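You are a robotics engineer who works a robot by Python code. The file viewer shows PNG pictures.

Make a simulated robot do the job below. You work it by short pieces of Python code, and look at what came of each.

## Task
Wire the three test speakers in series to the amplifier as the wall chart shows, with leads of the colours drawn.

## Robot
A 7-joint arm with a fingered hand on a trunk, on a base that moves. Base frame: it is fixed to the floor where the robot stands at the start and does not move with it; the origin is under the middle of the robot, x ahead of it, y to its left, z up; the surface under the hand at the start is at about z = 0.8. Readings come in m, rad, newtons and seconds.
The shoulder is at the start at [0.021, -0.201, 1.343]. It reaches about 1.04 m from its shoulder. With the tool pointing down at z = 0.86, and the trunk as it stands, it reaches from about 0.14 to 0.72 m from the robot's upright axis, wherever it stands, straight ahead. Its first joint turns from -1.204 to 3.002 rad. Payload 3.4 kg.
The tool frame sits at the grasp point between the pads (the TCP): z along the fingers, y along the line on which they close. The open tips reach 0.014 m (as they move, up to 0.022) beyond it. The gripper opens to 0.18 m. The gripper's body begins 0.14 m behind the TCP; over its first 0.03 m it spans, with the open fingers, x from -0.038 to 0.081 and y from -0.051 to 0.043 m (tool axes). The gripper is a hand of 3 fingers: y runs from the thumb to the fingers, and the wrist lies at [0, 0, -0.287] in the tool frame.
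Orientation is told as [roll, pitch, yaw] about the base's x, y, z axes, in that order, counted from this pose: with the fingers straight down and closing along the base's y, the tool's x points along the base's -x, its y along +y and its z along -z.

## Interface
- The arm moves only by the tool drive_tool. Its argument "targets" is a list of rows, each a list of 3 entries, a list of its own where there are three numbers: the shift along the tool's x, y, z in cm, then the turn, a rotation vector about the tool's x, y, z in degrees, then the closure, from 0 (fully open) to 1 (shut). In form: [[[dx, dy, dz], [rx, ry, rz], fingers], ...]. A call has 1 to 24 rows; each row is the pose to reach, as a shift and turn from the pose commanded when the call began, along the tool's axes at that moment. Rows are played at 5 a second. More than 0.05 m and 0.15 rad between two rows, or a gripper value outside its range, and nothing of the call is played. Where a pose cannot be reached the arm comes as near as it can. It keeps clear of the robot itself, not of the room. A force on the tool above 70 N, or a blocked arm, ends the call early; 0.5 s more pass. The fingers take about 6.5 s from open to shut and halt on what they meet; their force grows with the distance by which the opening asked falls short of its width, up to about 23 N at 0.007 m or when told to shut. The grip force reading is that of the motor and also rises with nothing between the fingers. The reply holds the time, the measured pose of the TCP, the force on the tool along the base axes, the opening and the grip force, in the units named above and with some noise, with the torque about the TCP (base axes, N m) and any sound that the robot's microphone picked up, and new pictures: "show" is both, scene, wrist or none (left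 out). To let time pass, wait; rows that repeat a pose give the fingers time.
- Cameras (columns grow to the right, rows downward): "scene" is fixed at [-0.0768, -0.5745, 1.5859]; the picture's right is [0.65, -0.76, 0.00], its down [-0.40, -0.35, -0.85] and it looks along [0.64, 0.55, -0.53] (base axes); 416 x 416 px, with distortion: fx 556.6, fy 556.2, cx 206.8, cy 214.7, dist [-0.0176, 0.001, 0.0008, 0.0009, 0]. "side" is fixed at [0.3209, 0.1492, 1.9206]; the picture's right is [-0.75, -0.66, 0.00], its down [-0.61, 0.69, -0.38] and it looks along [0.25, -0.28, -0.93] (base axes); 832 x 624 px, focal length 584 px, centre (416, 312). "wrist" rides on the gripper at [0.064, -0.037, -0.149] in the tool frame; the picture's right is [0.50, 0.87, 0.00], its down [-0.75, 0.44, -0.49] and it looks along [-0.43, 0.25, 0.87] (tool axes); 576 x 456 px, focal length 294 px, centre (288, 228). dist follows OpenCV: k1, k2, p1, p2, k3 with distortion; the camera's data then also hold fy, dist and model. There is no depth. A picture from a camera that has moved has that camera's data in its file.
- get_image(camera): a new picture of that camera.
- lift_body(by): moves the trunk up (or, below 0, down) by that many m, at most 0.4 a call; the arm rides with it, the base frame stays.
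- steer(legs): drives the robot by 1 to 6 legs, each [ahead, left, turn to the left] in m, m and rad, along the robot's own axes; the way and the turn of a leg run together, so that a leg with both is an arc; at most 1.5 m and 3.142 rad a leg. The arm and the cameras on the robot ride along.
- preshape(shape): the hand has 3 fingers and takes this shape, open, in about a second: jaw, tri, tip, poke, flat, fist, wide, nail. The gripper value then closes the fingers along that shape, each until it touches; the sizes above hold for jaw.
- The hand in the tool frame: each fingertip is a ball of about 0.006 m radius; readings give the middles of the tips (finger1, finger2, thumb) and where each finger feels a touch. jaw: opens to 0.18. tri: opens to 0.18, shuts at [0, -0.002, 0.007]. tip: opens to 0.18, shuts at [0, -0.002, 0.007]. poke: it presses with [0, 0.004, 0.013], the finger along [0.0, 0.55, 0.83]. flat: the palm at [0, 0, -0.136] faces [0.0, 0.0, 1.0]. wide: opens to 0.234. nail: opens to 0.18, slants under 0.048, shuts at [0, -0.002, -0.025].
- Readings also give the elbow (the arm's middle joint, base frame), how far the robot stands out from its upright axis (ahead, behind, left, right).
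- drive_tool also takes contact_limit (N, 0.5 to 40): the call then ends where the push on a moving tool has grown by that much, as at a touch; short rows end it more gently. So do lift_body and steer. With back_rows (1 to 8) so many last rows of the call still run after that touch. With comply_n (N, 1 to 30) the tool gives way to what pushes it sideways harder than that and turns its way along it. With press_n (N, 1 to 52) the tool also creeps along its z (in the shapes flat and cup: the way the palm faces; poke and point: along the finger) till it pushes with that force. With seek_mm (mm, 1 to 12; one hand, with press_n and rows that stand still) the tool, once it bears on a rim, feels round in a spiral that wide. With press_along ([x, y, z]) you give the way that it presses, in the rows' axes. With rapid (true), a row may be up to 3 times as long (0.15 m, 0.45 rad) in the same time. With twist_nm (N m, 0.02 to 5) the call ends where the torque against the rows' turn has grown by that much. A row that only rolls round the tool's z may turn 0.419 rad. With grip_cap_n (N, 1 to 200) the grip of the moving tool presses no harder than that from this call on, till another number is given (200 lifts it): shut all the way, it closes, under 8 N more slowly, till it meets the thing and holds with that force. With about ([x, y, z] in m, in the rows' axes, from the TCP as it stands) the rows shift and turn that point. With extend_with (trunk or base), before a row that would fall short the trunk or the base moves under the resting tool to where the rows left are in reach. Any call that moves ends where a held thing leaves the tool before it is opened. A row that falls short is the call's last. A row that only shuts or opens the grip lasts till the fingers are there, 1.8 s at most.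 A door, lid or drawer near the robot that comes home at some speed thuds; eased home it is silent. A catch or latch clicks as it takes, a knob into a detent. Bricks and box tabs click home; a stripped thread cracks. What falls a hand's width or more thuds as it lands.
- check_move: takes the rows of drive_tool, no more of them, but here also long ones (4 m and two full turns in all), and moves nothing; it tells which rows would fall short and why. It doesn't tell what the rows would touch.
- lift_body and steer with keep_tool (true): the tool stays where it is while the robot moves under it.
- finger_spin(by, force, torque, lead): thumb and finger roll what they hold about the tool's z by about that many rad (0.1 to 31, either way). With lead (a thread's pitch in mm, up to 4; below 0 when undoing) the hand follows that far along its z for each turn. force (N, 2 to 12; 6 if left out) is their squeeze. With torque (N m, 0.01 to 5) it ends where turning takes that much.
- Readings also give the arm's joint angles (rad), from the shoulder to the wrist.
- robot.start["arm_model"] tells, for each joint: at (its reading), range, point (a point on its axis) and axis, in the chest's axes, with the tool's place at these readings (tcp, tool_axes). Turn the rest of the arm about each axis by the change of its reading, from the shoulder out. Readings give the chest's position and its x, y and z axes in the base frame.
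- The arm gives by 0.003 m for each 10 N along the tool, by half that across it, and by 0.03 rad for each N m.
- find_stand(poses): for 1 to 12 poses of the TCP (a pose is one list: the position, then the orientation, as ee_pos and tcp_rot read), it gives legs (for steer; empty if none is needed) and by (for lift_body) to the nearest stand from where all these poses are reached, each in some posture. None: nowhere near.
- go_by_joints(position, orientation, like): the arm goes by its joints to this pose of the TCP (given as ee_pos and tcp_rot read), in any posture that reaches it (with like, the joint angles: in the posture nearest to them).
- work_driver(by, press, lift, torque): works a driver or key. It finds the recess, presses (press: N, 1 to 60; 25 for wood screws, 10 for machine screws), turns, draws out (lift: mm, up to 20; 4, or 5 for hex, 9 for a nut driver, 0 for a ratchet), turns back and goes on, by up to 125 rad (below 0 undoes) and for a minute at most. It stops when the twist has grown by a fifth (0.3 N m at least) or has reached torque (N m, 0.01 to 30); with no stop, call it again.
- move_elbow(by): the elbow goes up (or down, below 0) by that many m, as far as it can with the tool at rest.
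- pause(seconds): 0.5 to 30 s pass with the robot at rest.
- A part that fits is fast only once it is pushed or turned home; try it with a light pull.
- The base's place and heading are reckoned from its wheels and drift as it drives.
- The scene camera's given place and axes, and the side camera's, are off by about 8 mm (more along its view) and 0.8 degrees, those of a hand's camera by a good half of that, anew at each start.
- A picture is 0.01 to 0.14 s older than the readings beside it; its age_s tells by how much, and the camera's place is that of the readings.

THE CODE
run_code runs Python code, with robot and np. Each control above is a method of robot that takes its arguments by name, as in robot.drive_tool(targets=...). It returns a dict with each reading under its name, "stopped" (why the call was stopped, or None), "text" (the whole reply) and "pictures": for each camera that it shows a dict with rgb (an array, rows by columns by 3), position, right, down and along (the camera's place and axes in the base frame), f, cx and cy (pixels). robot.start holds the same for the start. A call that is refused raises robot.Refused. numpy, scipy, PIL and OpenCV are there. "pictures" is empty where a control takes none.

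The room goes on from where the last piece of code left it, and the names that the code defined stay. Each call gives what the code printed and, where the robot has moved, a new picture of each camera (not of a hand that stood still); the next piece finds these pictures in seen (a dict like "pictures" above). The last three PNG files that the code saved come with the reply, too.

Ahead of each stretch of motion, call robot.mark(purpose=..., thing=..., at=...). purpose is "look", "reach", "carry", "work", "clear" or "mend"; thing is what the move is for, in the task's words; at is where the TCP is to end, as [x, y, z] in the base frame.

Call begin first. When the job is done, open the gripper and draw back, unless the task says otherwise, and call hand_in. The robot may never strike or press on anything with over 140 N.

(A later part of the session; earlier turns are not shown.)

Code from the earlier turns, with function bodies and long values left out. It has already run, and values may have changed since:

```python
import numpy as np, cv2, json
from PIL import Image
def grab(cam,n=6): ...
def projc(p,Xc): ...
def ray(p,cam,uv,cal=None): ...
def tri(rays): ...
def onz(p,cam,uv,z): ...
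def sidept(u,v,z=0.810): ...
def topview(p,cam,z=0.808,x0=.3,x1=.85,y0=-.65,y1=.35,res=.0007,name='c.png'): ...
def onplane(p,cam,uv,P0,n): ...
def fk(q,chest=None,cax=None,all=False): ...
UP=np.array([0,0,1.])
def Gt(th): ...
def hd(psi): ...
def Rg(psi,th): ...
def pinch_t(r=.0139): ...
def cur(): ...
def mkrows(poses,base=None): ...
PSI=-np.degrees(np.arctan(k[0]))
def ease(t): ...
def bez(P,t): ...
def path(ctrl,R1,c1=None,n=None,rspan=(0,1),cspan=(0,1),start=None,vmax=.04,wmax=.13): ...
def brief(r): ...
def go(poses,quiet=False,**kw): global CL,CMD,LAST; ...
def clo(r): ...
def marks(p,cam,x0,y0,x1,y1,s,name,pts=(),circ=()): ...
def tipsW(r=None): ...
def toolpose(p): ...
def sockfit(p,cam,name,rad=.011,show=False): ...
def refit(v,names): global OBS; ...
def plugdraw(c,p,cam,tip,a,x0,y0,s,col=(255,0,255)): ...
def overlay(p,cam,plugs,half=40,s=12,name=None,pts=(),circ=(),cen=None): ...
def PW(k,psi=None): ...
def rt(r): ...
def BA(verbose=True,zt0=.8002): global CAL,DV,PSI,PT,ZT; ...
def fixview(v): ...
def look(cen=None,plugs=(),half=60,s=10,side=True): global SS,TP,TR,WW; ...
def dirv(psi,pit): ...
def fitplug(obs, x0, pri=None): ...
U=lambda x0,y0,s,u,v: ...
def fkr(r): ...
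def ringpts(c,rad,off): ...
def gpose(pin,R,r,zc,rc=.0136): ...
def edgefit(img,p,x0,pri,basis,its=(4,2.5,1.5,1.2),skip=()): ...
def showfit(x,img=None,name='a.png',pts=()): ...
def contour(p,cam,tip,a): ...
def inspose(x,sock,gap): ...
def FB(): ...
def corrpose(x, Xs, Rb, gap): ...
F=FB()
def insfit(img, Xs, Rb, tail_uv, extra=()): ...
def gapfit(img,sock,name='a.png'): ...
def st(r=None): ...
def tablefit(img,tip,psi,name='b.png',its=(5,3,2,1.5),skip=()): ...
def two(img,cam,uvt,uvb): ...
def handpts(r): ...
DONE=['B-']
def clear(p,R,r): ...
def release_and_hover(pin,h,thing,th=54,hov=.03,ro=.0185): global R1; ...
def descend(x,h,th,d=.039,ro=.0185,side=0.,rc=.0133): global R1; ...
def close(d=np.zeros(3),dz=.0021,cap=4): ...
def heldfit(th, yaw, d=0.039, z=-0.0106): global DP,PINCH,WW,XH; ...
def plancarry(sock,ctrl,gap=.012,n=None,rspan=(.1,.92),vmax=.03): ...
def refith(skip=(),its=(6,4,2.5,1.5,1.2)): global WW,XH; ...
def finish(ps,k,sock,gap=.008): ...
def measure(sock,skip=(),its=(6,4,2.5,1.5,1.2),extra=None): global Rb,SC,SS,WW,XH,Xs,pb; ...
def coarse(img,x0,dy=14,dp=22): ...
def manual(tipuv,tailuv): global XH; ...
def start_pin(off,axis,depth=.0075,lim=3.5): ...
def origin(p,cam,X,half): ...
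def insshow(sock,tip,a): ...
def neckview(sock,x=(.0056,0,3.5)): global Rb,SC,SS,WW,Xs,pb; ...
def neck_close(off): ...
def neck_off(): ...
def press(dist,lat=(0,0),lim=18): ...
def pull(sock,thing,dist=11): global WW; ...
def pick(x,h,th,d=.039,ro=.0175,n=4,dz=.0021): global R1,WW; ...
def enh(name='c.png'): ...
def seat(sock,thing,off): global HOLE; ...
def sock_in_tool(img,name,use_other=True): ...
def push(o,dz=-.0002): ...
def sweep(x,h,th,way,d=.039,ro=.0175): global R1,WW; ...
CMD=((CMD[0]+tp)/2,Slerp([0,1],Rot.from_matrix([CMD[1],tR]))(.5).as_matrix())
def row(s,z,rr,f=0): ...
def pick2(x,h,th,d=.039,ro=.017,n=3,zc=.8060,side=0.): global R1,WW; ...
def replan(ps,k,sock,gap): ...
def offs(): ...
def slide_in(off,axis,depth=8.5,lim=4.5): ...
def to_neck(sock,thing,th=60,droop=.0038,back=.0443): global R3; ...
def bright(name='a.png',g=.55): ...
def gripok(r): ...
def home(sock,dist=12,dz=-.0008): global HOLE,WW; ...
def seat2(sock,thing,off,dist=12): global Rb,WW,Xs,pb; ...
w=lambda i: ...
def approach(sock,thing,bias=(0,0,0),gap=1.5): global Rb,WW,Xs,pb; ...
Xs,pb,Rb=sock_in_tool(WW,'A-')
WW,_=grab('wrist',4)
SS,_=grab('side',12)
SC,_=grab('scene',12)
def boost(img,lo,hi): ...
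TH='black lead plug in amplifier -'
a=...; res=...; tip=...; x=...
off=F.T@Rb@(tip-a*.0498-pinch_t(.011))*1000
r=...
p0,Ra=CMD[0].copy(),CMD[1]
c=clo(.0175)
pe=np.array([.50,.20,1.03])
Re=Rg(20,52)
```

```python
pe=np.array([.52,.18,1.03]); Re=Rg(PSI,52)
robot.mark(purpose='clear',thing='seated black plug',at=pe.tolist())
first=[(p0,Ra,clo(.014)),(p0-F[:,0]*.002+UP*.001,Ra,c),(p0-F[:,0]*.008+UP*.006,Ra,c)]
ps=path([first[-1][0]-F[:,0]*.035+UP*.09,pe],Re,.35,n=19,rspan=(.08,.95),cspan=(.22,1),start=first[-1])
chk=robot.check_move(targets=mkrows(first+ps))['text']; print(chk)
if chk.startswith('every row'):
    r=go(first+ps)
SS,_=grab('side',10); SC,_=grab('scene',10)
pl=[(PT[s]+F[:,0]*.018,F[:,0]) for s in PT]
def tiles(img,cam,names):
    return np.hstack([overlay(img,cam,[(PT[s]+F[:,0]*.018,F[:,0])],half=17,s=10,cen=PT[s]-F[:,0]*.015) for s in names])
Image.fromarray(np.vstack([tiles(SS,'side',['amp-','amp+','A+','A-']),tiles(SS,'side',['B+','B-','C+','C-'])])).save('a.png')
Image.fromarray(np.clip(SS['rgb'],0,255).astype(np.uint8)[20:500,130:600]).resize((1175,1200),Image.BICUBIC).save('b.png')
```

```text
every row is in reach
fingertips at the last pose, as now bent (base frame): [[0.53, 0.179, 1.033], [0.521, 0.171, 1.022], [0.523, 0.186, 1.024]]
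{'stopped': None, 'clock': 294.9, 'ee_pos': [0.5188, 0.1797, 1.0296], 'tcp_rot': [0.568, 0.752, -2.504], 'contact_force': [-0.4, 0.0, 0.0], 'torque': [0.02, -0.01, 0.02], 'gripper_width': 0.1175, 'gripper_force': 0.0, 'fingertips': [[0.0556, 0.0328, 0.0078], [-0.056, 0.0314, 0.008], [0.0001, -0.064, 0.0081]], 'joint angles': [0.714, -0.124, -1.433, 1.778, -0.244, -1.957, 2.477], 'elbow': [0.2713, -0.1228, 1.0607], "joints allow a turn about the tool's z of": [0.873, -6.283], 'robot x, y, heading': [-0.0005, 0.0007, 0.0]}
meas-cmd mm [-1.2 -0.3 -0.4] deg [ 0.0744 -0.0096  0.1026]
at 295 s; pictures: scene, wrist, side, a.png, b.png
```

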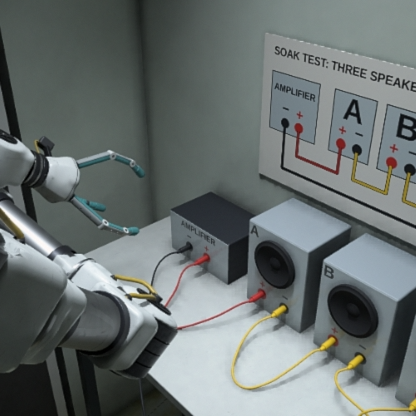

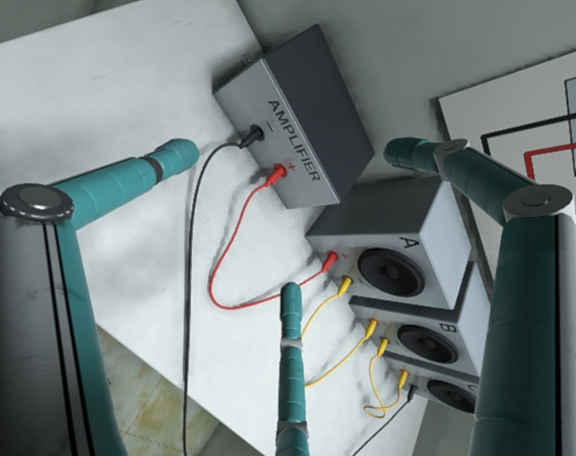

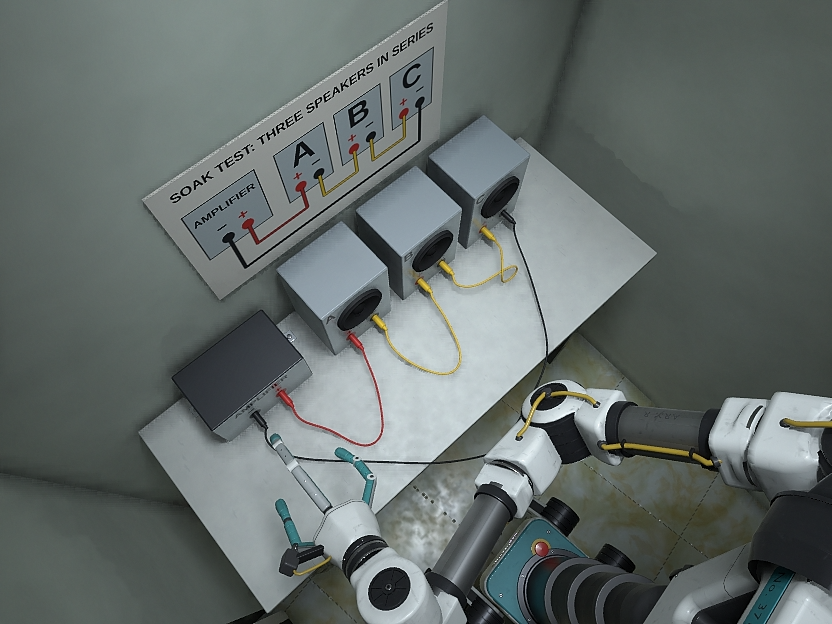

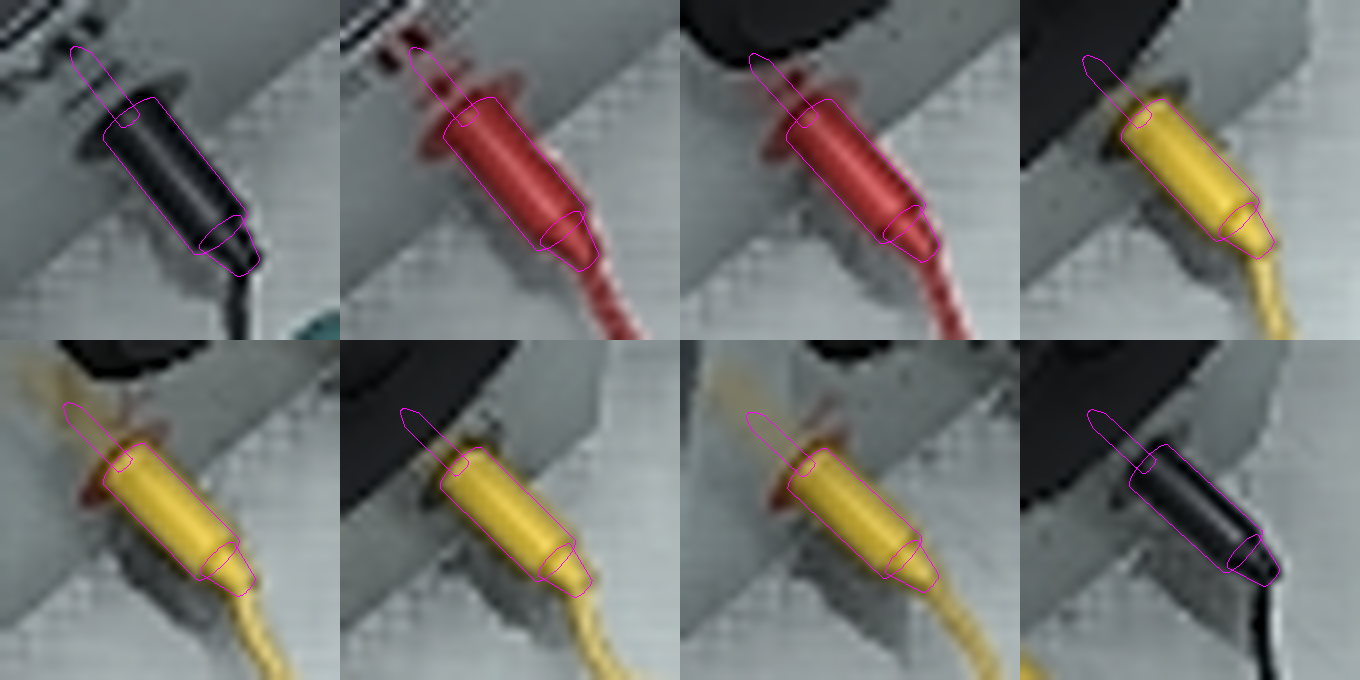

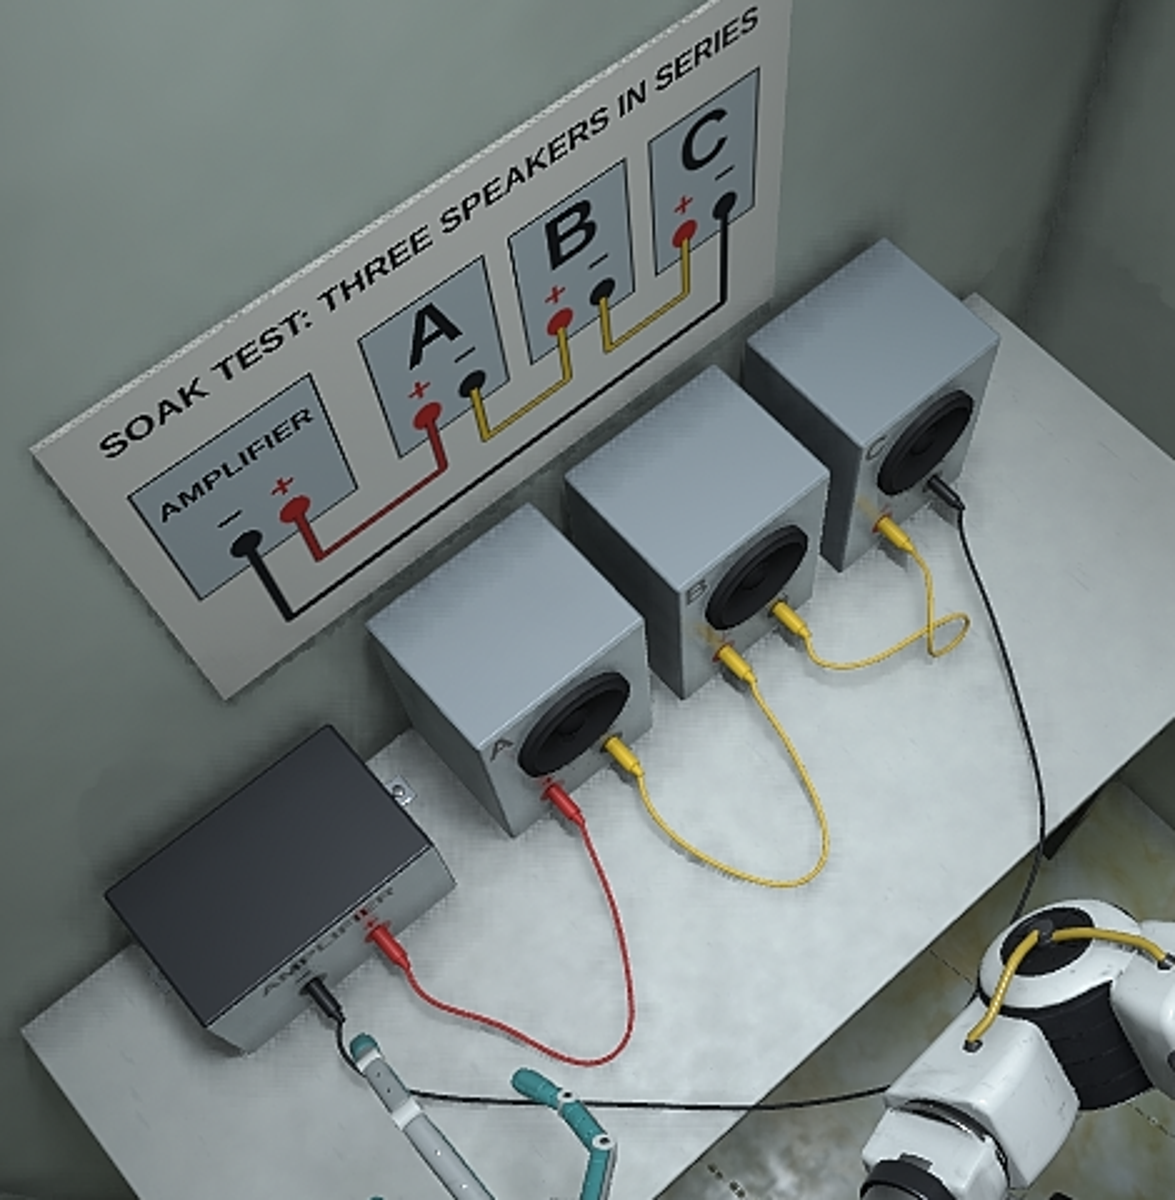

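Request:
hand_in()

```text
Handed in.
```

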